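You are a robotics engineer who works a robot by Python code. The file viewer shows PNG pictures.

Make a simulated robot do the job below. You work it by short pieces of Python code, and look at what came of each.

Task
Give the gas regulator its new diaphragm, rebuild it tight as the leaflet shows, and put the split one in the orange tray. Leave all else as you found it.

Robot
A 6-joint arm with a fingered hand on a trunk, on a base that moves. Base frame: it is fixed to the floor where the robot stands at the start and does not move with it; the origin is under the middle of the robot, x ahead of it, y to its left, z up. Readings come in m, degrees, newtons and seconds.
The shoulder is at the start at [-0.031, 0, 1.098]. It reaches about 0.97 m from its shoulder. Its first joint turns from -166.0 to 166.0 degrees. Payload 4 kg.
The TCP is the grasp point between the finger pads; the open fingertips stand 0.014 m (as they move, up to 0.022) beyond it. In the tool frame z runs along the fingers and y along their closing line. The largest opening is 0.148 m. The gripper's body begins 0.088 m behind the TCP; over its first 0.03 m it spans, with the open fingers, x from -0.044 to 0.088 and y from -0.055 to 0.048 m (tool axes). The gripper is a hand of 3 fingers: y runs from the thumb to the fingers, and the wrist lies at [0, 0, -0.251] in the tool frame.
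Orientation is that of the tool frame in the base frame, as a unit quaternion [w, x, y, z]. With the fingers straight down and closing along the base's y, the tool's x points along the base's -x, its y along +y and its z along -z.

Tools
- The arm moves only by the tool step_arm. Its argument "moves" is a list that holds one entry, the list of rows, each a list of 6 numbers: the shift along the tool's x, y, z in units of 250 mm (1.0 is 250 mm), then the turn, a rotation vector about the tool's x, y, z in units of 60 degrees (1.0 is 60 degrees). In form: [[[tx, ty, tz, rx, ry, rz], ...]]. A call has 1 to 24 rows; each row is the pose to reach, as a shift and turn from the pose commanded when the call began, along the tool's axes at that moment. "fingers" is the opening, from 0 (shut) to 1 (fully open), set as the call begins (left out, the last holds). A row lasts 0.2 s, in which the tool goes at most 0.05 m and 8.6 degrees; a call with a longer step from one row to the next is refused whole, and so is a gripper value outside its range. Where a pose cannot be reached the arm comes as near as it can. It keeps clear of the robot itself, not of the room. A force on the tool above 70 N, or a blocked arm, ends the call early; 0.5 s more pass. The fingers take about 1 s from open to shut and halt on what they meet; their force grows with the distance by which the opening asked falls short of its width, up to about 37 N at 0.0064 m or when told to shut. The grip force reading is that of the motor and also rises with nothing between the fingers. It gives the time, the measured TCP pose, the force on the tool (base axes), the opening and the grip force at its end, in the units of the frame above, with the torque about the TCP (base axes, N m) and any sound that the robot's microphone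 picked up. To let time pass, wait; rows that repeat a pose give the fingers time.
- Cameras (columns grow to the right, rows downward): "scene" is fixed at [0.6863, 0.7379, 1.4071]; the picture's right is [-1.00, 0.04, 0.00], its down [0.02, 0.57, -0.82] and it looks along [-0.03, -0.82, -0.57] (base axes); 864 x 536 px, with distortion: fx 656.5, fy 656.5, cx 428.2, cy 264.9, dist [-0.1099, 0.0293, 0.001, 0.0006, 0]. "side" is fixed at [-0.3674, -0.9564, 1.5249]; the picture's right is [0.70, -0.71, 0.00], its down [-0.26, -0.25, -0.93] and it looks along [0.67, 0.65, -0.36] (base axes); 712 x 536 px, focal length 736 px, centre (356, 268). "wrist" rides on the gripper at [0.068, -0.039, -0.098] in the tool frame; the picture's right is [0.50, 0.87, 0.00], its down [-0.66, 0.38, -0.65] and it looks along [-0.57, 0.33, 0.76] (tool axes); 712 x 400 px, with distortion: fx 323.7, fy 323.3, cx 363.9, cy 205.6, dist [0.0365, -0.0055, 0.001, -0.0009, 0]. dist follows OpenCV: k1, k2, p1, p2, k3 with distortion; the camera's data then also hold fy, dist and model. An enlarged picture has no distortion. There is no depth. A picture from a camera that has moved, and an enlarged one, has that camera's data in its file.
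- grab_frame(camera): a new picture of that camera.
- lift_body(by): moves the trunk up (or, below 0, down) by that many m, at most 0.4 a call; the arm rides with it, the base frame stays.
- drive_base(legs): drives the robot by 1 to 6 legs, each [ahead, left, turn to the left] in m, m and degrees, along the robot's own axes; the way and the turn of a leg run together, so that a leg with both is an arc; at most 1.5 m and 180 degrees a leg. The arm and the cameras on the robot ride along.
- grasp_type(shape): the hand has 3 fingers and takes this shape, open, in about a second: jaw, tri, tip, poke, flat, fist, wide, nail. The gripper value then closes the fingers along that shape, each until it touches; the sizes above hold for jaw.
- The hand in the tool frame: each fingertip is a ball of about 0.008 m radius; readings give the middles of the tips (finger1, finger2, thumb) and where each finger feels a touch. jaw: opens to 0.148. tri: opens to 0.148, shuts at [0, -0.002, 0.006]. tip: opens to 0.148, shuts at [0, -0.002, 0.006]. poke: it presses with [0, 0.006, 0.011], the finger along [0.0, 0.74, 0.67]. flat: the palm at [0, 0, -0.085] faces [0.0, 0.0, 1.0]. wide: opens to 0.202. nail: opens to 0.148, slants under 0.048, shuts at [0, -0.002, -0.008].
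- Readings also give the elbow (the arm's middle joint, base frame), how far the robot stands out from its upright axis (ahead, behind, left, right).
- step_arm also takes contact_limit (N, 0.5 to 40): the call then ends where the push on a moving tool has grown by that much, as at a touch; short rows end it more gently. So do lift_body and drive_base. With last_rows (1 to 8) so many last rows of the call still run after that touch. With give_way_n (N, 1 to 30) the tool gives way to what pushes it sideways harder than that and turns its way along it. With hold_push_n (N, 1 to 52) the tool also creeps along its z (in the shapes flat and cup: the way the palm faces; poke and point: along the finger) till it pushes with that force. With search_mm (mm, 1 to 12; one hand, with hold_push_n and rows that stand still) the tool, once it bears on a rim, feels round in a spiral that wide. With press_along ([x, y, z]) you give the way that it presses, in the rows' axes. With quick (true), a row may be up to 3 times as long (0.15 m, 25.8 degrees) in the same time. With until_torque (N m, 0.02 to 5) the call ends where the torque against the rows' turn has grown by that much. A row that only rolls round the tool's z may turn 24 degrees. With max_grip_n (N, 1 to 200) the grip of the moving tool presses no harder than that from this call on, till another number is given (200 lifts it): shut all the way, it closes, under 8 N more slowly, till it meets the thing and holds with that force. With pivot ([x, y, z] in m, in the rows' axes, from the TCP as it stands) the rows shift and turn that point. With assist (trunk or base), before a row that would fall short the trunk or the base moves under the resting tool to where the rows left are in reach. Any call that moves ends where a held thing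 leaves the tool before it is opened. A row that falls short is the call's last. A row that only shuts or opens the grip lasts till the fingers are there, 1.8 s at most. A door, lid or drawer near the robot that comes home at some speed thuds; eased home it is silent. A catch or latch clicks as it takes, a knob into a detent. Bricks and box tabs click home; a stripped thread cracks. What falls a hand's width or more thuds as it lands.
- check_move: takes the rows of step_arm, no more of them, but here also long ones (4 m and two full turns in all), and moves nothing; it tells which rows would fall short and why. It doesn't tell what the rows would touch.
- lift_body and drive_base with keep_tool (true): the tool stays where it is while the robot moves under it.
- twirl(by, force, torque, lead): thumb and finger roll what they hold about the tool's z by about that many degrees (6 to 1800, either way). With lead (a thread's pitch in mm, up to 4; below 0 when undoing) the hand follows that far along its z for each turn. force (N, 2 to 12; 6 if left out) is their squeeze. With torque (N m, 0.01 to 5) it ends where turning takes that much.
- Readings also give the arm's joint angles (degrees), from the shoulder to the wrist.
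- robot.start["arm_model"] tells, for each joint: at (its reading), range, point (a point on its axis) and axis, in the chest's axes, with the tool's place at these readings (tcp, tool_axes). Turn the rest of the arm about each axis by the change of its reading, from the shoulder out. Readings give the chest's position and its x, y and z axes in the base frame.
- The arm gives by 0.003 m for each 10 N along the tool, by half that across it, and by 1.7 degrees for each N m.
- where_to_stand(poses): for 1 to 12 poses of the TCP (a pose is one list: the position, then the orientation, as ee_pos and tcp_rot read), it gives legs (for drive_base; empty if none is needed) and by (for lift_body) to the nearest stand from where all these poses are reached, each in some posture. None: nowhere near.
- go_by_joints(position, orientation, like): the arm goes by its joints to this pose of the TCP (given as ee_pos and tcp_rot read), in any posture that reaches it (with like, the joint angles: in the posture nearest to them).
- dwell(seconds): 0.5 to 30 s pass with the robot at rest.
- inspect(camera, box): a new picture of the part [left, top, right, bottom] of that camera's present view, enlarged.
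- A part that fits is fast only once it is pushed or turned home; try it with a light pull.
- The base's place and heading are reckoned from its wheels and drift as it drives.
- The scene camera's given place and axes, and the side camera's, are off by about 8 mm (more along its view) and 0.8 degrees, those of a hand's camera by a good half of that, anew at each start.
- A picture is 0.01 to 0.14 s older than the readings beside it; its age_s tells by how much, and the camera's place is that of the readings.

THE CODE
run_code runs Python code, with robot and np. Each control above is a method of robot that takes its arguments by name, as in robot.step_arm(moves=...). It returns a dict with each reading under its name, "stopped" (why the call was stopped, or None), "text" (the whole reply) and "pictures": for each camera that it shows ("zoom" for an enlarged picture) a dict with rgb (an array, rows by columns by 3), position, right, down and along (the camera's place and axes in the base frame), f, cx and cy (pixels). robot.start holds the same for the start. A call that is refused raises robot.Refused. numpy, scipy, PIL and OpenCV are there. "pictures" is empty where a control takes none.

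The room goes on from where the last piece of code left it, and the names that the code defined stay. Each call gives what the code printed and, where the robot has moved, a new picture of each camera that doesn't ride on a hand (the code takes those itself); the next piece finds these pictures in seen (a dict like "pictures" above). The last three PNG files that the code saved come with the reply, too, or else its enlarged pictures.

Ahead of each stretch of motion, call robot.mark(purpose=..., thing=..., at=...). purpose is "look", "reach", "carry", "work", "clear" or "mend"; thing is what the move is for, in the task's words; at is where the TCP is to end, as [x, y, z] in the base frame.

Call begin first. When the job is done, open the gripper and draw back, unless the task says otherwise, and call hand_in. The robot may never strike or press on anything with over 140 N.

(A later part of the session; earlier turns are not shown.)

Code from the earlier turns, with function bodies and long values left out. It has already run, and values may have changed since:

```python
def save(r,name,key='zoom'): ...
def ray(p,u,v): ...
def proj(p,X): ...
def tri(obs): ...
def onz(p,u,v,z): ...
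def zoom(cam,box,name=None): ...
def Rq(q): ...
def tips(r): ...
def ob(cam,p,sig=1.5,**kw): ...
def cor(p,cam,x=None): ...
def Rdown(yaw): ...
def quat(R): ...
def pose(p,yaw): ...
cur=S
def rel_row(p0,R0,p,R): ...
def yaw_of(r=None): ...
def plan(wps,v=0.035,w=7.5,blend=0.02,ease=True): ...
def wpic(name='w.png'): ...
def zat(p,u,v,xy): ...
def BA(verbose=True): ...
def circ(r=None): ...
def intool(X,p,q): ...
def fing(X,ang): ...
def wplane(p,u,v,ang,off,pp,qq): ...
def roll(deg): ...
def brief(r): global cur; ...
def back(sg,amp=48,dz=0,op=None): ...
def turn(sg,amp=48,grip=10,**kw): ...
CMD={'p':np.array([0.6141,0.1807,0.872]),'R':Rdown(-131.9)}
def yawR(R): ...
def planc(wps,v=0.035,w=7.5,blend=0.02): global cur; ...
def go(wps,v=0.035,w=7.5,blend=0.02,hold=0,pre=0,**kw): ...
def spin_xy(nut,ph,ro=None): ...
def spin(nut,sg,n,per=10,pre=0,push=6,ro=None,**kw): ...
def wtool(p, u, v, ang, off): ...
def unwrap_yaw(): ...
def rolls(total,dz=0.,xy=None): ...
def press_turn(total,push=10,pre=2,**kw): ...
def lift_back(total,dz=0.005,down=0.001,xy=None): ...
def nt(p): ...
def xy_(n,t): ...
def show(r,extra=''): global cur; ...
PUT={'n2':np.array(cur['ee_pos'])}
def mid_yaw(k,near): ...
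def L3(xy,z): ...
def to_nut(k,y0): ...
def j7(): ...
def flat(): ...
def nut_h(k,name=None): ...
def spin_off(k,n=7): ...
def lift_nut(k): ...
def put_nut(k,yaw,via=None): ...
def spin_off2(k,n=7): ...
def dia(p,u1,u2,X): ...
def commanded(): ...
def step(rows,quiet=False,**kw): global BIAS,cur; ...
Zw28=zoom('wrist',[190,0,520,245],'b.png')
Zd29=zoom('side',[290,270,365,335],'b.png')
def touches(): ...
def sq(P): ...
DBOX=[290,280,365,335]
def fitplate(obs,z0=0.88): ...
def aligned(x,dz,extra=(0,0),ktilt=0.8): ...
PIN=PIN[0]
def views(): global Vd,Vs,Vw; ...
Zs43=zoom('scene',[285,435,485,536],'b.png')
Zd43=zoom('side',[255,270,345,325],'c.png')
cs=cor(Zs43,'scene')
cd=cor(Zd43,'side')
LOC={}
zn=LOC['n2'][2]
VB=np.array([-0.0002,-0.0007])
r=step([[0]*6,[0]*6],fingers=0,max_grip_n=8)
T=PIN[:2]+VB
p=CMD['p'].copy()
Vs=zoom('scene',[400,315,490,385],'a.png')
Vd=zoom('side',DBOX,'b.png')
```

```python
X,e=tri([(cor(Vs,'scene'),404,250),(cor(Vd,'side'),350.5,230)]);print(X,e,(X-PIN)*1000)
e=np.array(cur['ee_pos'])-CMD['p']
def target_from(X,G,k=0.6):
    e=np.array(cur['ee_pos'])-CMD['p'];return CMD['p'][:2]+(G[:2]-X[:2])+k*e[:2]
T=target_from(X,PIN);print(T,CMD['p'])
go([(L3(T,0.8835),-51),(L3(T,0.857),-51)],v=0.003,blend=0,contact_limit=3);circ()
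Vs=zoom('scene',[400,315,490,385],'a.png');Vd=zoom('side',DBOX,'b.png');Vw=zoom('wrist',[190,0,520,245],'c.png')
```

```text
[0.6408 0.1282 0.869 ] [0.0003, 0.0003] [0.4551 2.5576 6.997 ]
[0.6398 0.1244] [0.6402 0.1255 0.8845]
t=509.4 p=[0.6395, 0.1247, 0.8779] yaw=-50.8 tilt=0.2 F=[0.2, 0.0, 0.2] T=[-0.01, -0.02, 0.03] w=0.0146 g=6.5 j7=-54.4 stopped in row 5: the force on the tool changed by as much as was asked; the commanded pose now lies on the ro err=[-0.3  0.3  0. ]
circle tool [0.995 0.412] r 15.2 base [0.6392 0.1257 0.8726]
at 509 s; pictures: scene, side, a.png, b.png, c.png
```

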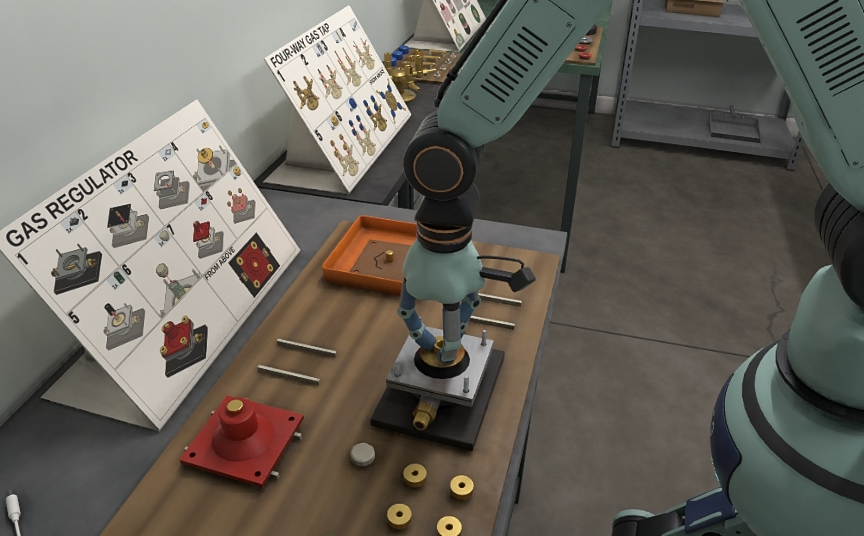

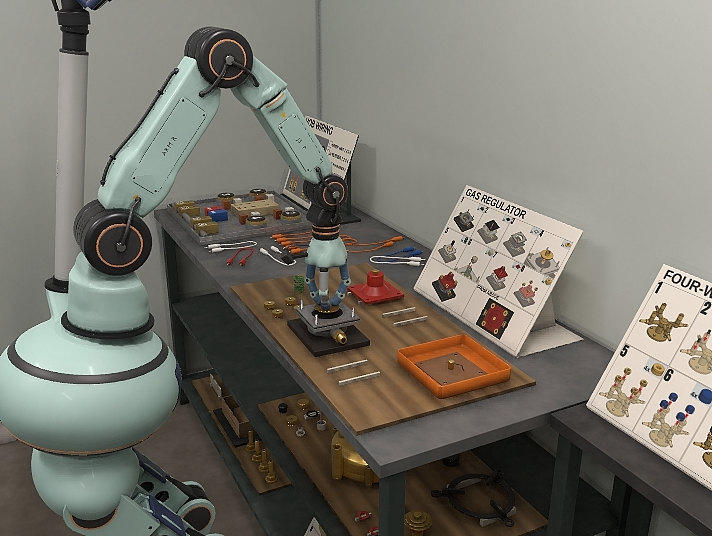

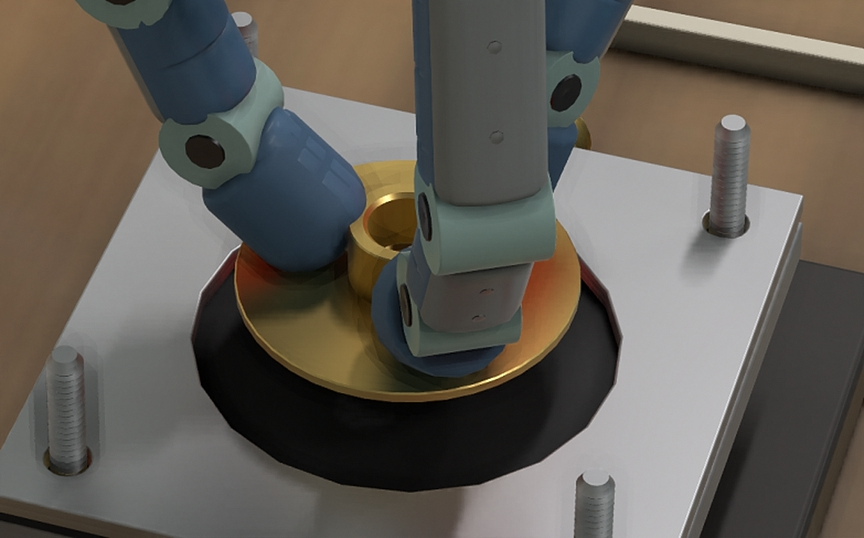

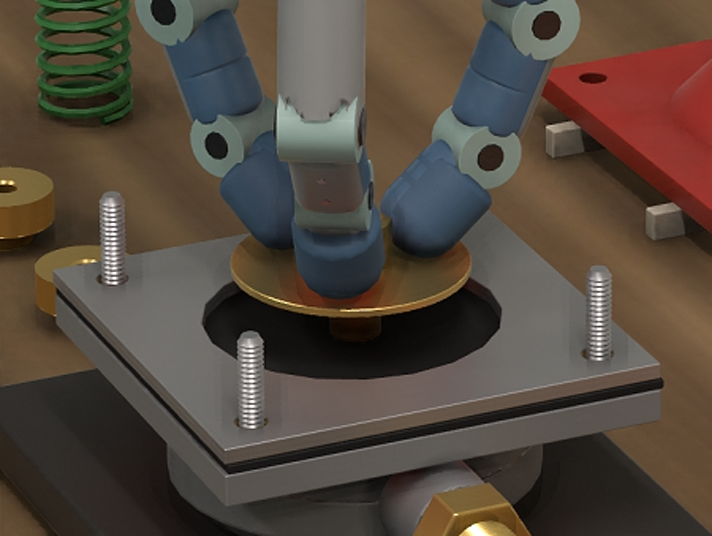

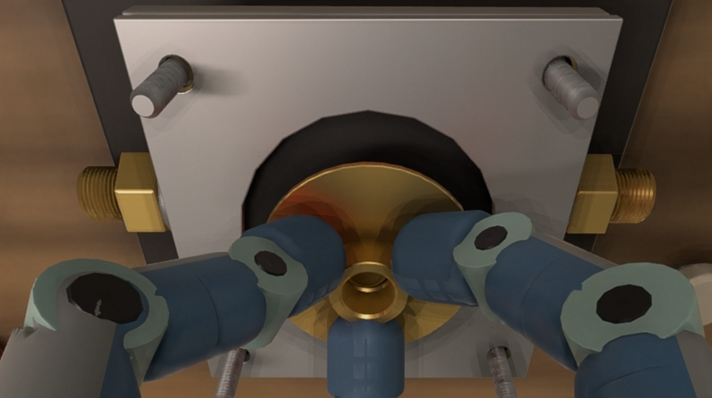

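```python
X,e=tri([(cor(Vs,'scene'),408,276.5),(cor(Vd,'side'),351,262)]);print(X,e,(X-PIN)*1000)
T=target_from(X,PIN,0.4);print(T,CMD['p'])
go([(L3(T,0.878),-51),(L3(T,0.857),-51)],v=0.002,blend=0,contact_limit=4);circ()
Vs=zoom('scene',[400,315,490,385],'a.png');Vd=zoom('side',DBOX,'b.png');Vw=zoom('wrist',[190,0,520,245],'c.png')
```

```text
[0.6398 0.1268 0.8617] [0.0001, 0.0001] [-0.5462  1.175  -0.2242]
[0.6402 0.1234] [0.6397 0.1244 0.8779]
t=512.5 p=[0.64, 0.1251, 0.8617] yaw=-50.8 tilt=0.2 F=[0.2, 0.3, 1.0] T=[-0.01, -0.05, -0.03] w=0.014 g=5.9 j7=-54.6 stopped in row 13: the force on the tool changed by as much as was asked; the commanded pose now lies on the r err=[-0.2  1.7 -0. ]
circle tool [0.6912 0.9427] r 14.7 base [0.6403 0.1262 0.8561]
at 512 s; pictures: scene, side, a.png, b.png, c.png
```

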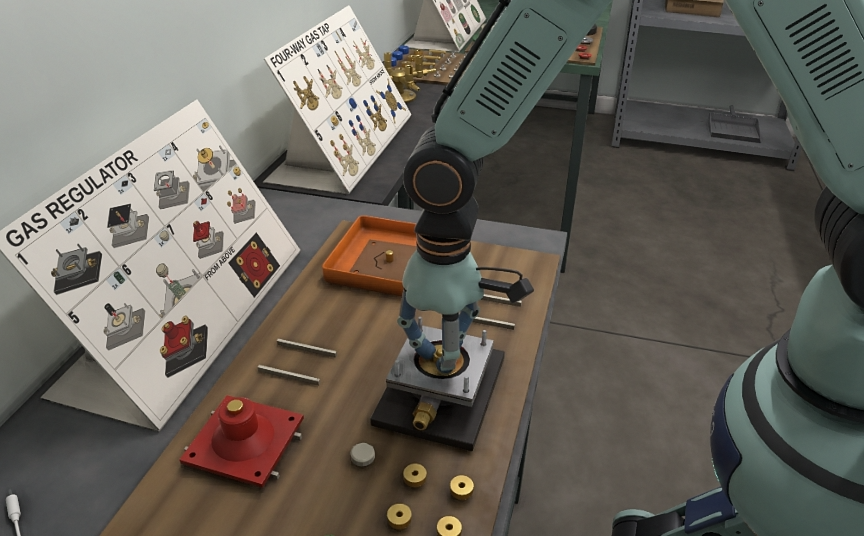

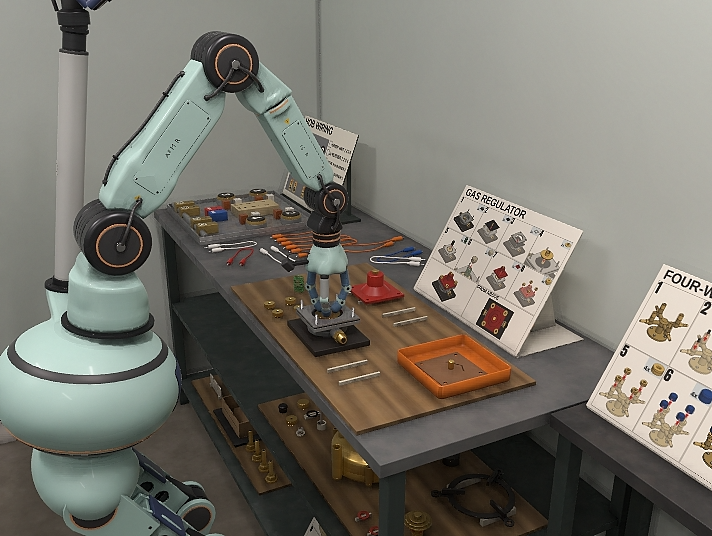

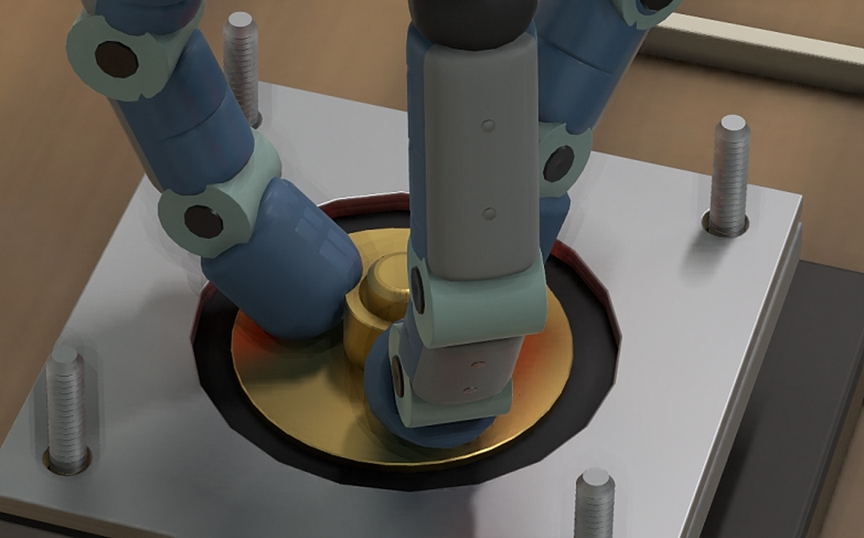

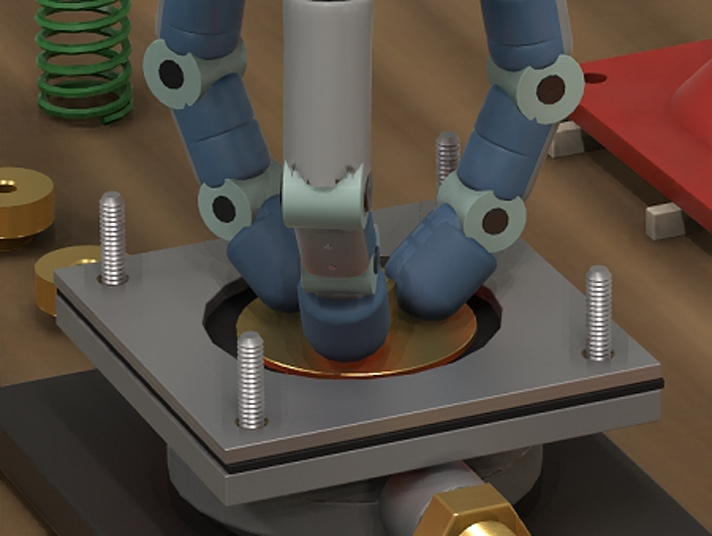

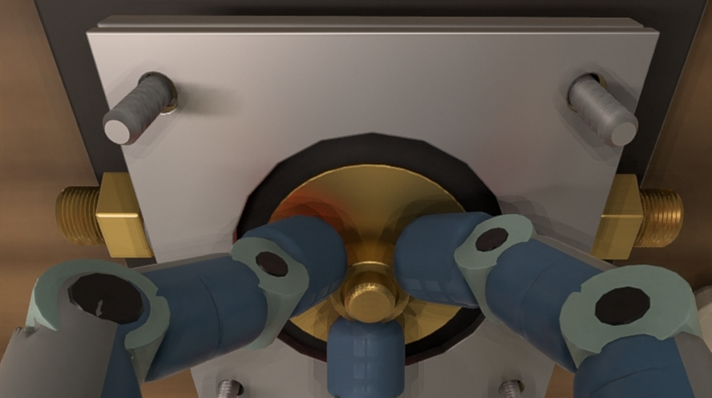

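```python
T=np.array([0.7662,0.3650]);p=CMD['p'].copy()
robot.mark(purpose='clear',thing='brass disc',at=L3(p,0.895))
go([(L3(p,0.895),-51)],pre=1,v=0.018,fingers=0.036/0.148,quiet=True)
robot.mark(purpose='reach',thing='spring',at=L3(T,0.8265))
go([(L3(p[:2]+0.1*(T-p[:2]),0.91),-51),(L3(T,0.90),-51),(L3(T,0.852),-51)],v=0.035,blend=0.015,fingers=0.042/0.148)
Zs46=zoom('scene',[400,325,490,395],'a.png');Zd46=zoom('side',DBOX,'b.png');Zw46=zoom('wrist',[190,0,520,245],'c.png')
print(proj(cor(Zw46,'wrist'),L3(T,0.829)))
```

```text
t=517.2 p=[0.7682, 0.3658, 0.8518] yaw=-51.2 tilt=0.3 F=[-0.1, -0.2, -0.3] T=[-0.04, 0.03, 0.01] w=0.0404 g=0.1 j7=-21.1  err=[ 2.   0.8 -0.2]
[[359.4582 248.5875]]
at 517 s; pictures: scene, side, a.png, b.png, c.png
```

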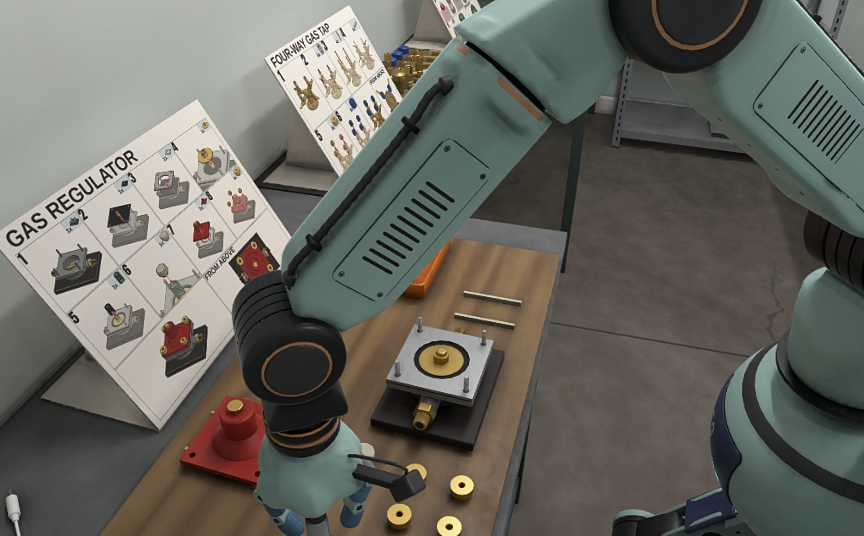

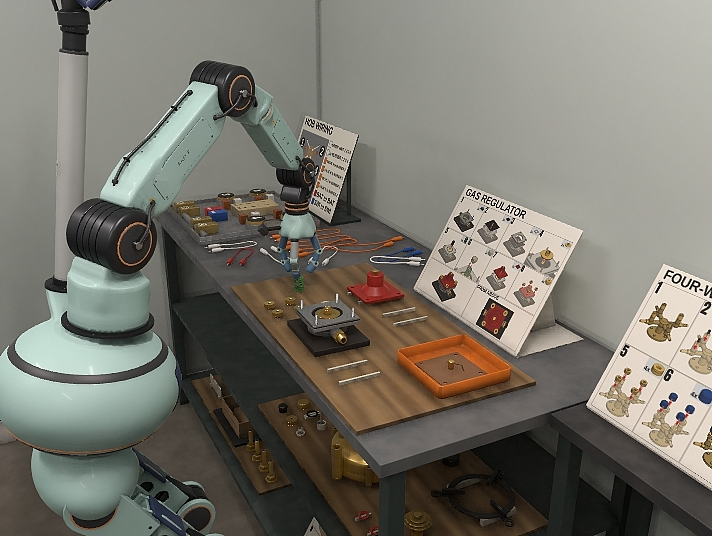

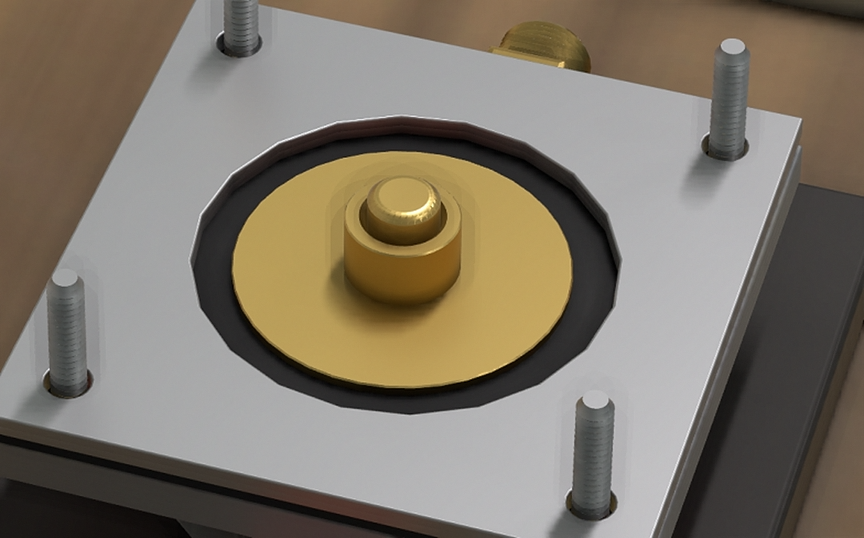

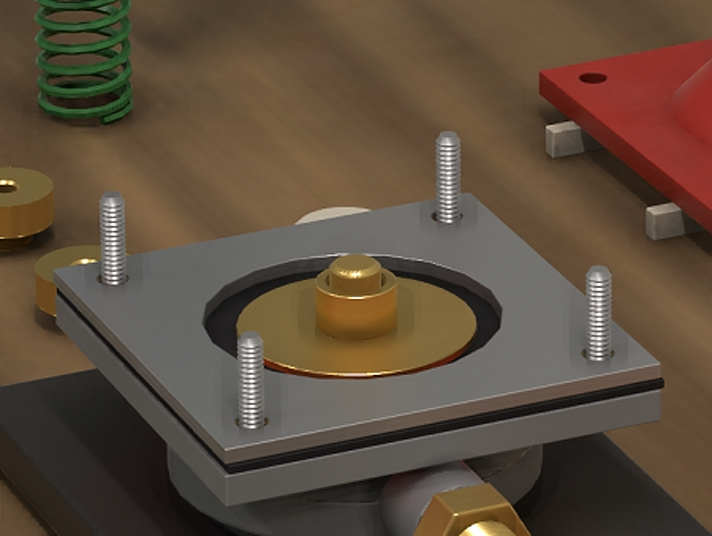

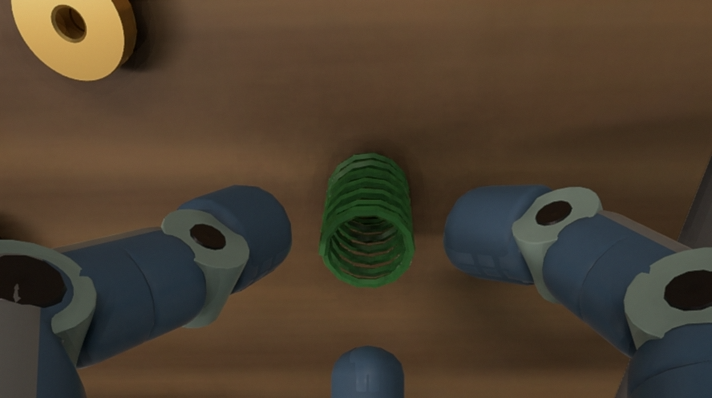

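```python
SL,e=tri([(cor(Zs46,'scene'),403,218),(cor(Zd46,'side'),356,279)]);print(SL,e)
X=onz(cor(Zw46,'wrist'),367,246,0.829);print(X);T=(X[:2]+T)/2
go([(L3(T,0.8265),-51)],v=0.01,hold=1)
r=step([[0]*6,[0]*6],fingers=0,max_grip_n=5);circ();print(r.get('touch'))
T=SL[:2]+VB+[0,-0.0005];p=CMD['p'].copy()
robot.mark(purpose='carry',thing='spring',at=L3(T,0.883))
go([(L3(p,0.85),None),(L3(p[:2]+0.1*(T-p[:2]),0.925),-51),(L3(T,0.925),-51),(L3(T,0.9035),-51)],v=0.03,blend=0.012,hold=1);circ()
Vs=zoom('scene',[400,305,490,385],'a.png');Vd=zoom('side',[290,270,365,330],'b.png');Vw=zoom('wrist',[190,0,520,245],'c.png')
```

```text
[0.6406 0.1261 0.8573] [0.0002, 0.0002]
[0.7662 0.3672 0.829 ]
t=518.5 p=[0.7648, 0.3664, 0.8243] yaw=-51.2 tilt=0.3 F=[-0.2, -0.5, -1.1] T=[-0.01, 0.02, -0.02] w=0.0404 g=0.0 j7=-20.8  err=[-1.4  0.3 -2.2]
t=519.9 p=[0.7648, 0.3663, 0.8248] yaw=-51.2 tilt=0.3 F=[-0.09, 0.14, 0.14] T=[0.02, 0.01, 0.01] w=0.0223 g=4.6 j7=-20.8  err=[-1.1  0.2 -1.3]
circle tool [0.7164 0.6936] r 19.0 base [0.7649 0.3673 0.8183]
[[0.012, 0.0056, 0.0054], [-0.0106, 0.0087, 0.006], [-0.0009, -0.0115, 0.0059]]
t=523.1 p=[0.6404, 0.1223, 0.9039] yaw=-50.8 tilt=0.5 F=[-0.3, -0.2, -1.1] T=[0.01, 0.01, 0.01] w=0.0224 g=5.0 j7=-55.8  err=[-0.  -2.6  0.4]
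circle tool [0.7269 1.8647] r 18.5 base [0.6414 0.1241 0.8977]
at 523 s; pictures: scene, side, a.png, b.png, c.png
```

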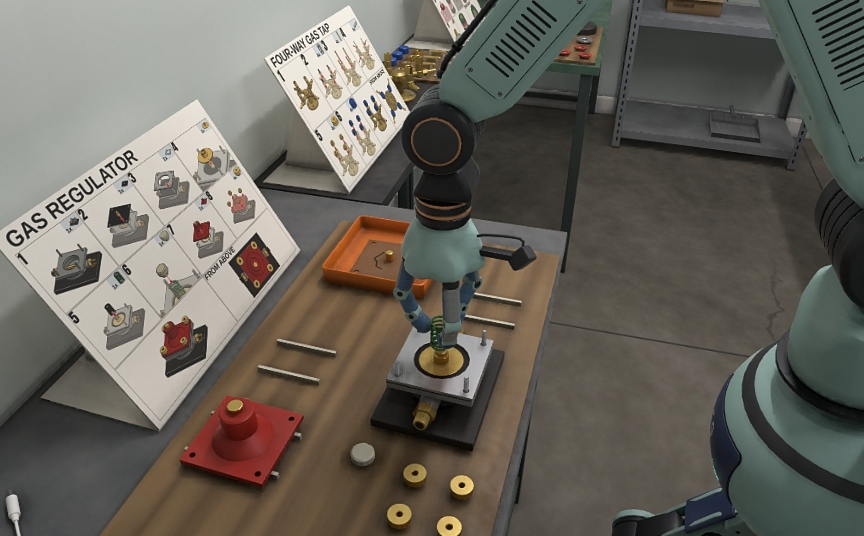

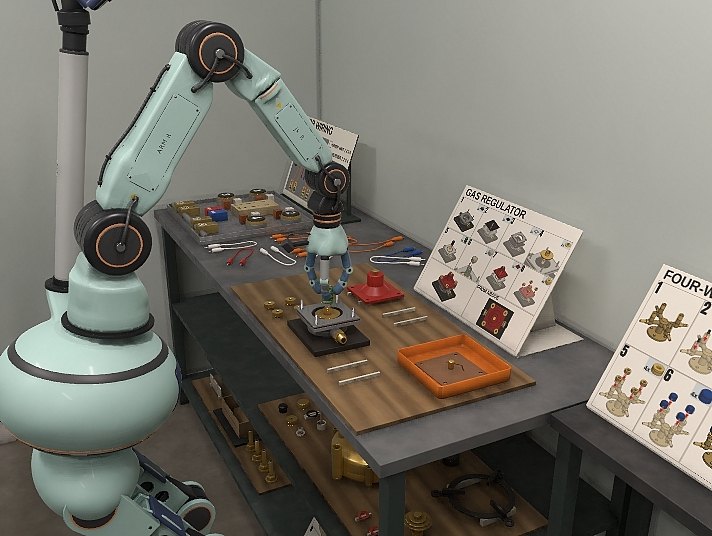

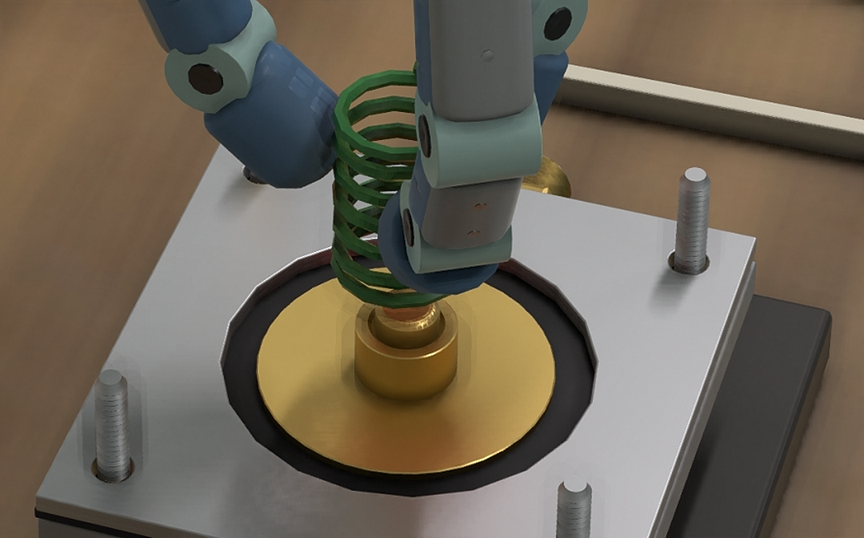

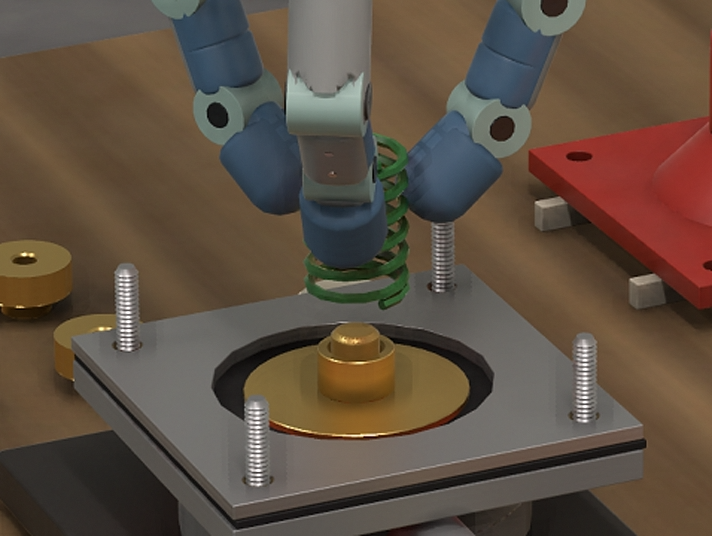

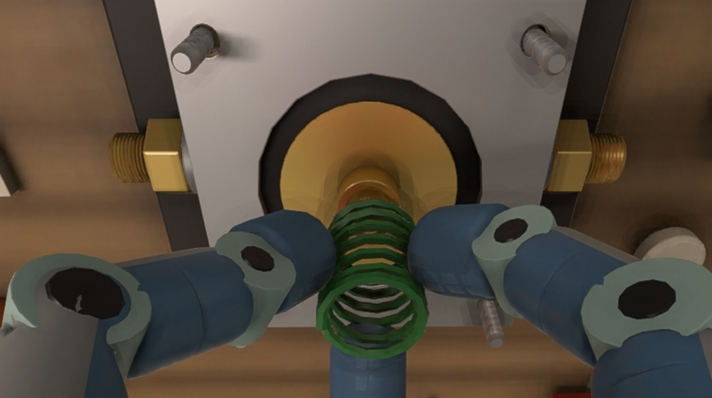

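```python
X,e=tri([(cor(Vs,'scene'),401.5,258),(cor(Vd,'side'),357,281)]);print(X,e,(X-SL)*1000)
X=SL+[0.0008,0.0003,0]
T=target_from(X,SL,0.55);print(T,CMD['p'])
go([(L3(T,0.901),-51),(L3(T,0.877),-51)],v=0.003,blend=0,contact_limit=2);circ()
Vs=zoom('scene',[400,305,490,385],'a.png');Vd=zoom('side',[290,270,365,330],'b.png');Vw=zoom('wrist',[190,0,520,245],'c.png')
```

```text
[0.6417 0.1265 0.8742] [0.0001, 0.0001] [ 1.1138  0.4203 16.8394]
[0.6396 0.1229] [0.6404 0.1244 0.9036]
t=525.0 p=[0.6389, 0.1218, 0.8892] yaw=-50.8 tilt=0.1 F=[0.4, 0.5, -0.1] T=[0.03, 0.01, 0.01] w=0.0224 g=4.8 j7=-54.9 stopped in row 7: the force on the tool changed by as much as was asked; the commanded pose now lies on the ro err=[-0.7 -1.1  0. ]
circle tool [0.321  0.6674] r 18.7 base [0.6392 0.1225 0.8834]
at 525 s; pictures: scene, side, a.png, b.png, c.png
```

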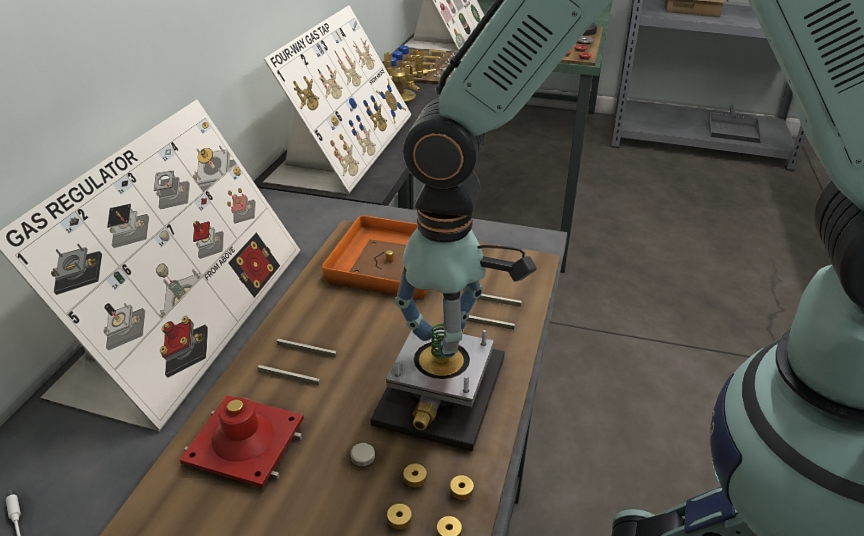

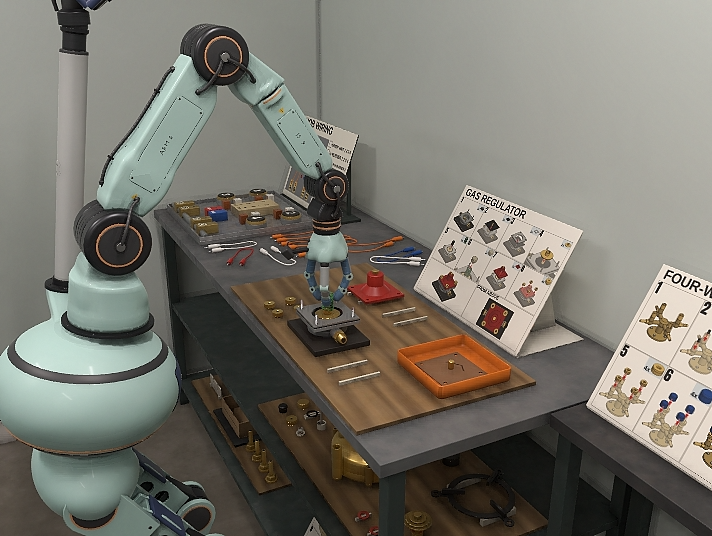

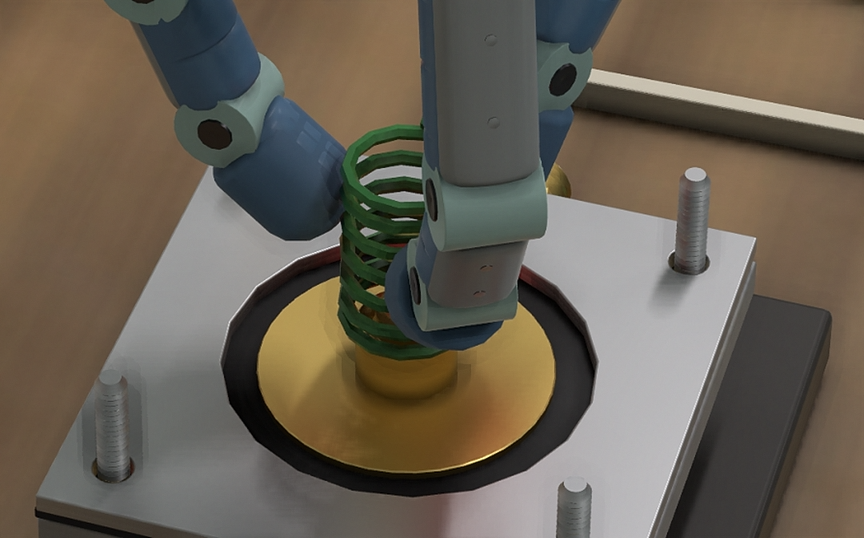

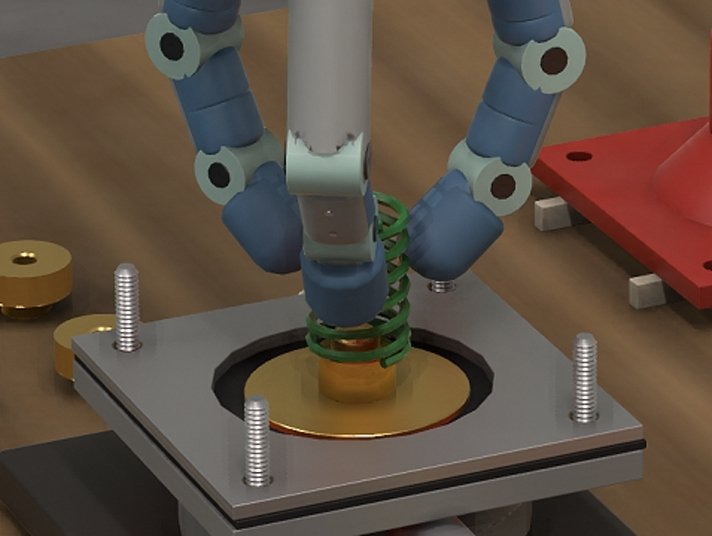

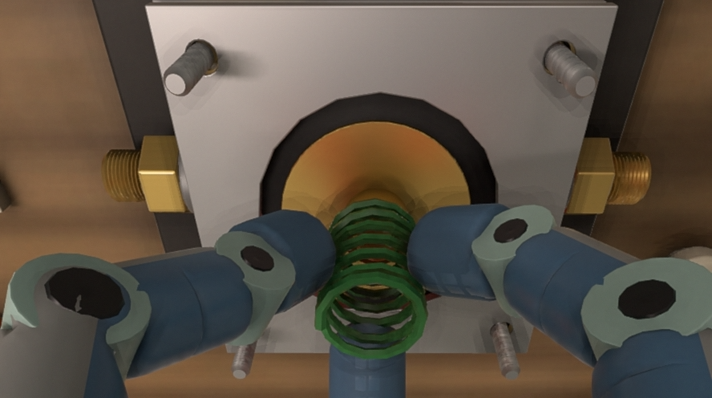

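```python
T=target_from(SL+[-0.0002,-0.0012,0],SL,0.4);print(T,CMD['p'])
go([(L3(T,0.889),-51),(L3(T,0.876),-51)],v=0.002,blend=0,contact_limit=2.5);circ()
Vs=zoom('scene',[400,305,490,385],'a.png');Vd=zoom('side',[290,270,365,330],'b.png');Vw=zoom('wrist',[190,0,520,245],'c.png')
```

```text
[0.6394 0.1235] [0.6395 0.1227 0.8892]
t=527.2 p=[0.6378, 0.1258, 0.8796] yaw=-50.8 tilt=0.1 F=[0.1, 0.0, 1.5] T=[-0.04, -0.01, -0.05] w=0.0221 g=4.5 j7=-54.4 stopped in row 8: the force on the tool changed by as much as was asked; the commanded pose now lies on the ro err=[-1.6  2.3  0. ]
circle tool [0.0757 1.4913] r 18.5 base [0.6389 0.1268 0.8746]
at 527 s; pictures: scene, side, a.png, b.png, c.png
```

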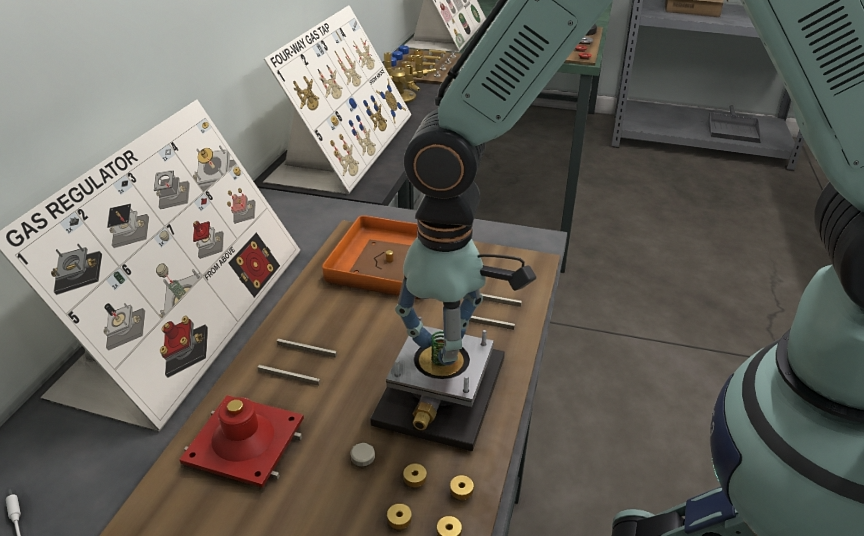

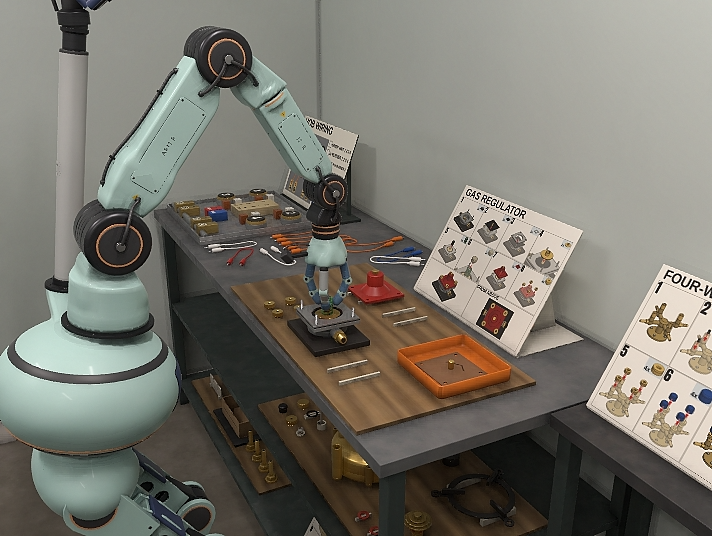

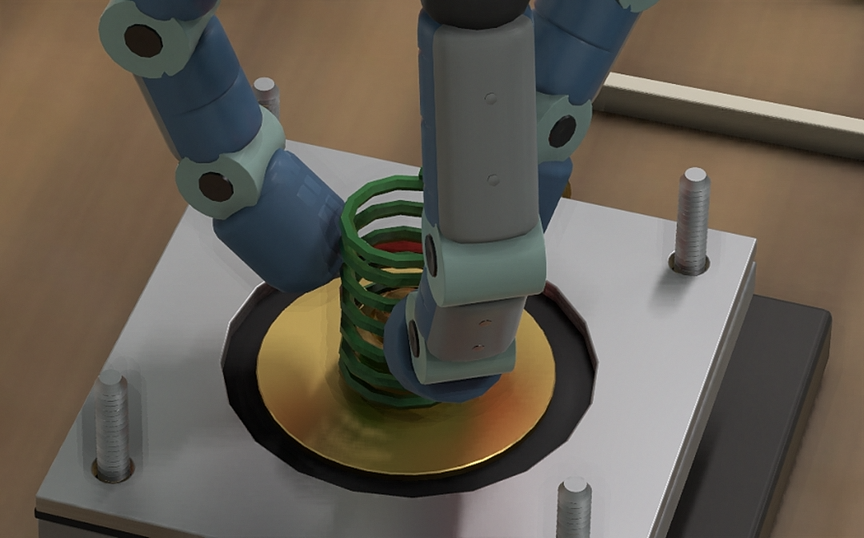

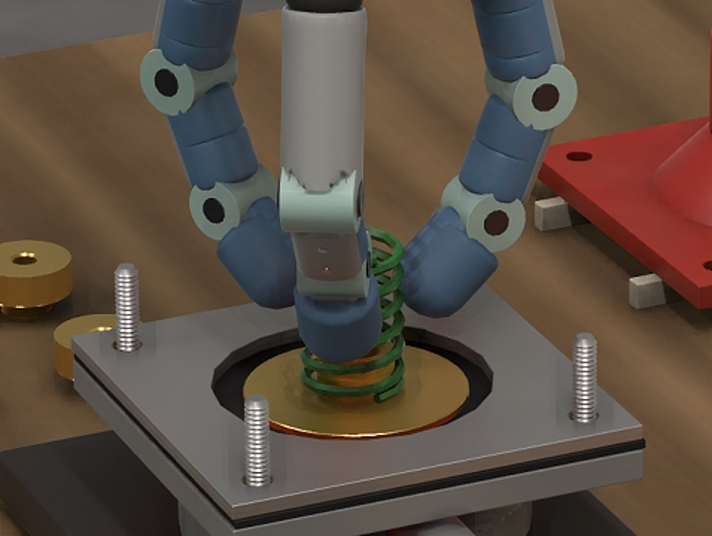

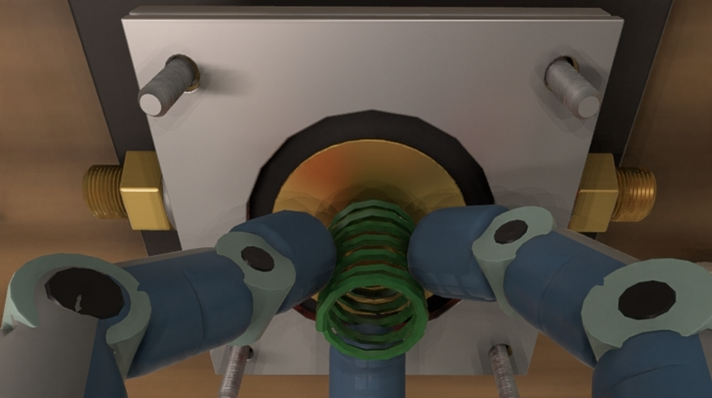

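```python
T=LOC['cap'][:2]+VB;p=CMD['p'].copy();p[:2]=(p[:2]+np.array(cur['ee_pos'][:2]))/2
robot.mark(purpose='clear',thing='spring',at=L3(p,0.915))
go([(L3(p,0.912),-51)],pre=2,v=0.015,fingers=0.042/0.148,quiet=True)
robot.mark(purpose='reach',thing='spring cap',at=L3(T,0.8068))
go([(L3(p[:2]+0.1*(T-p[:2]),0.922),-51),(L3(T,0.915),-51),(L3(T,0.83),-51)],v=0.035,blend=0.015)
go([(L3(T,0.8068),-51)],v=0.008,hold=1,contact_limit=3)
r=step([[0]*6,[0]*6],fingers=0,max_grip_n=5);circ();print(r.get('touch'))
Zs47=zoom('scene',[400,315,490,385],'a.png');Zd47=zoom('side',[290,270,365,330],'b.png');Zw47=zoom('wrist',[190,0,520,245],'c.png')
```

```text
t=531.6 p=[0.738, 0.2288, 0.8278] yaw=-51.3 tilt=0.0 F=[0.2, -0.6, 0.6] T=[0.01, 0.01, 0.01] w=0.0416 g=0.1 j7=-36.7  err=[ 1.  -2.1 -2.2]
t=532.9 p=[0.7368, 0.2307, 0.806] yaw=-51.3 tilt=0.1 F=[-0.1, 0.1, -0.6] T=[0.01, 0.01, 0.05] w=0.0416 g=0.0 j7=-36.3  err=[-0.2 -0.2 -0.8]
t=534.3 p=[0.7368, 0.2305, 0.8056] yaw=-51.3 tilt=0.1 F=[-0.23, -0.09, 0.26] T=[-0.03, 0.03, -0.01] w=0.025 g=4.9 j7=-36.3  err=[-0.2 -0.4 -1. ]
circle tool [0.8104 0.4166] r 19.4 base [0.7366 0.2314 0.8002]
[[0.0124, 0.0074, 0.0046], [-0.0121, 0.0069, 0.0064], [-0.0004, -0.0129, 0.0048]]
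at 534 s; pictures: scene, side, a.png, b.png, c.png
```

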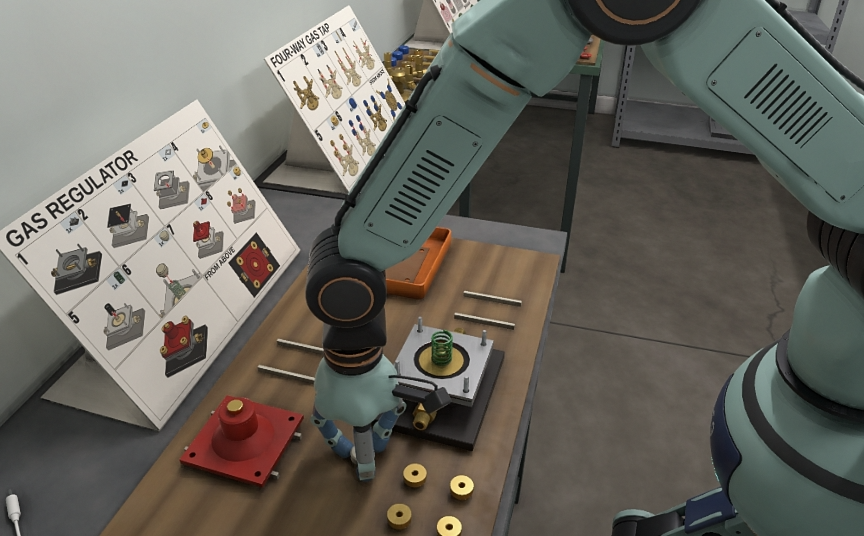

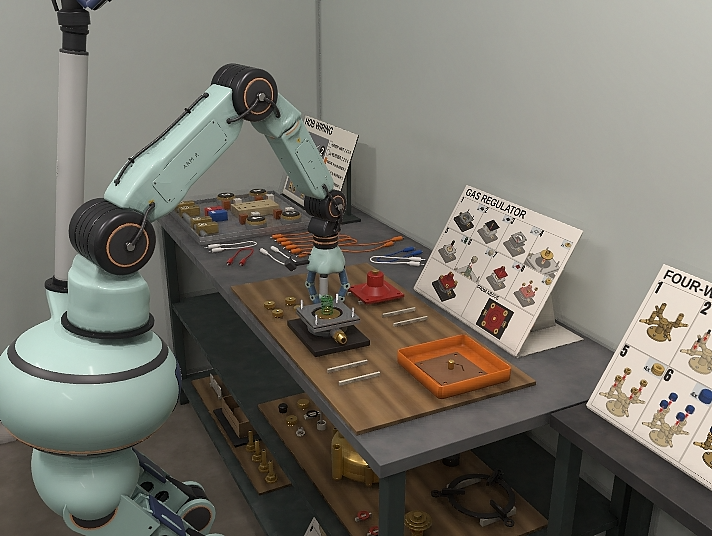

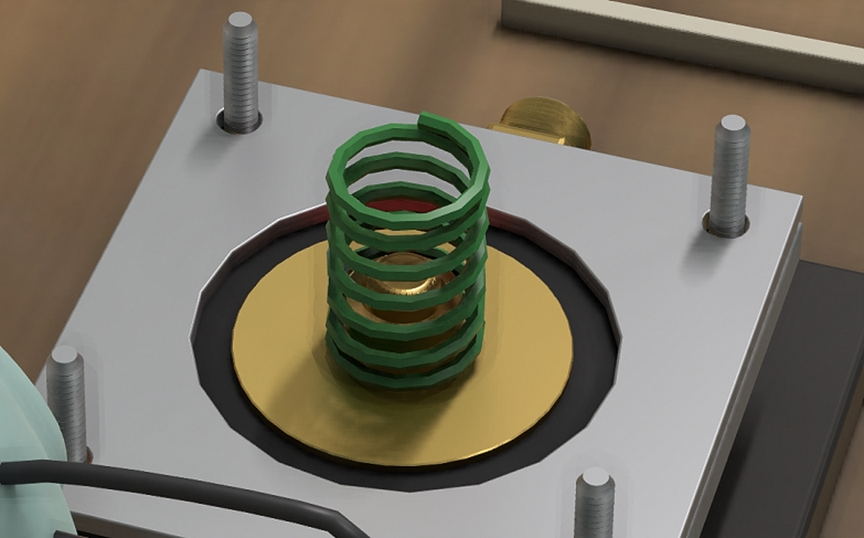

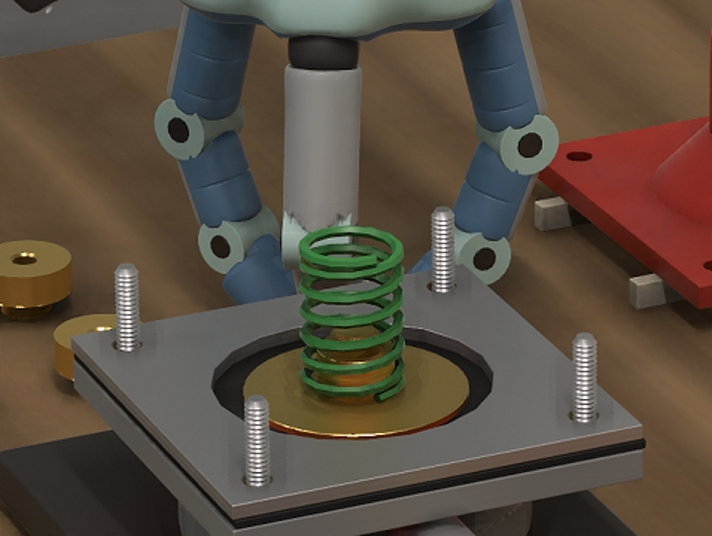

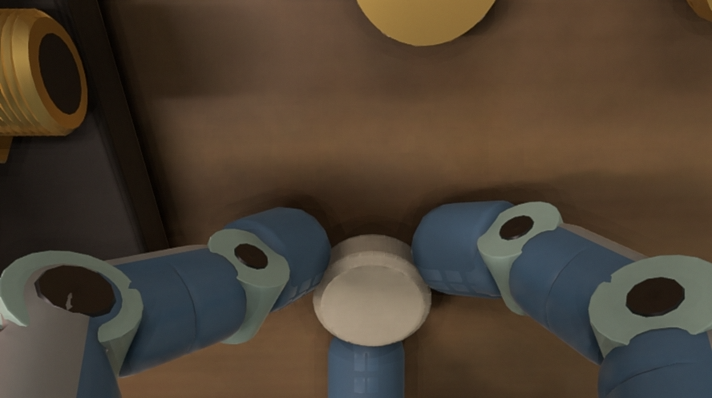

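```python
SPT,e=tri([(cor(Zs47,'scene'),408,170),(cor(Zd47,'side'),351,246)]);print(SPT,e)
T=SPT[:2]+VB-[0.0002,0.001];p=CMD['p'].copy()
robot.mark(purpose='carry',thing='spring cap',at=L3(T,0.895))
go([(L3(p,0.83),None),(L3(p[:2]+0.1*(T-p[:2]),0.928),-51),(L3(T,0.928),-51),(L3(T,0.9065),-51)],v=0.028,blend=0.012,hold=1);circ()
Vs=zoom('scene',[400,300,490,380],'a.png');Vd=zoom('side',[295,270,360,320],'b.png');Vw=zoom('wrist',[190,0,520,245],'c.png')
```

```text
[0.64   0.1265 0.8841] [0.0, 0.0]
t=537.1 p=[0.6384, 0.1247, 0.9047] yaw=-50.8 tilt=0.4 F=[-0.3, 0.5, -0.5] T=[0.03, 0.0, -0.01] w=0.0251 g=4.7 j7=-54.7  err=[-1.2 -0.1 -1.8]
circle tool [0.8104 0.4166] r 19.4 base [0.6382 0.1256 0.8993]
at 537 s; pictures: scene, side, a.png, b.png, c.png
```

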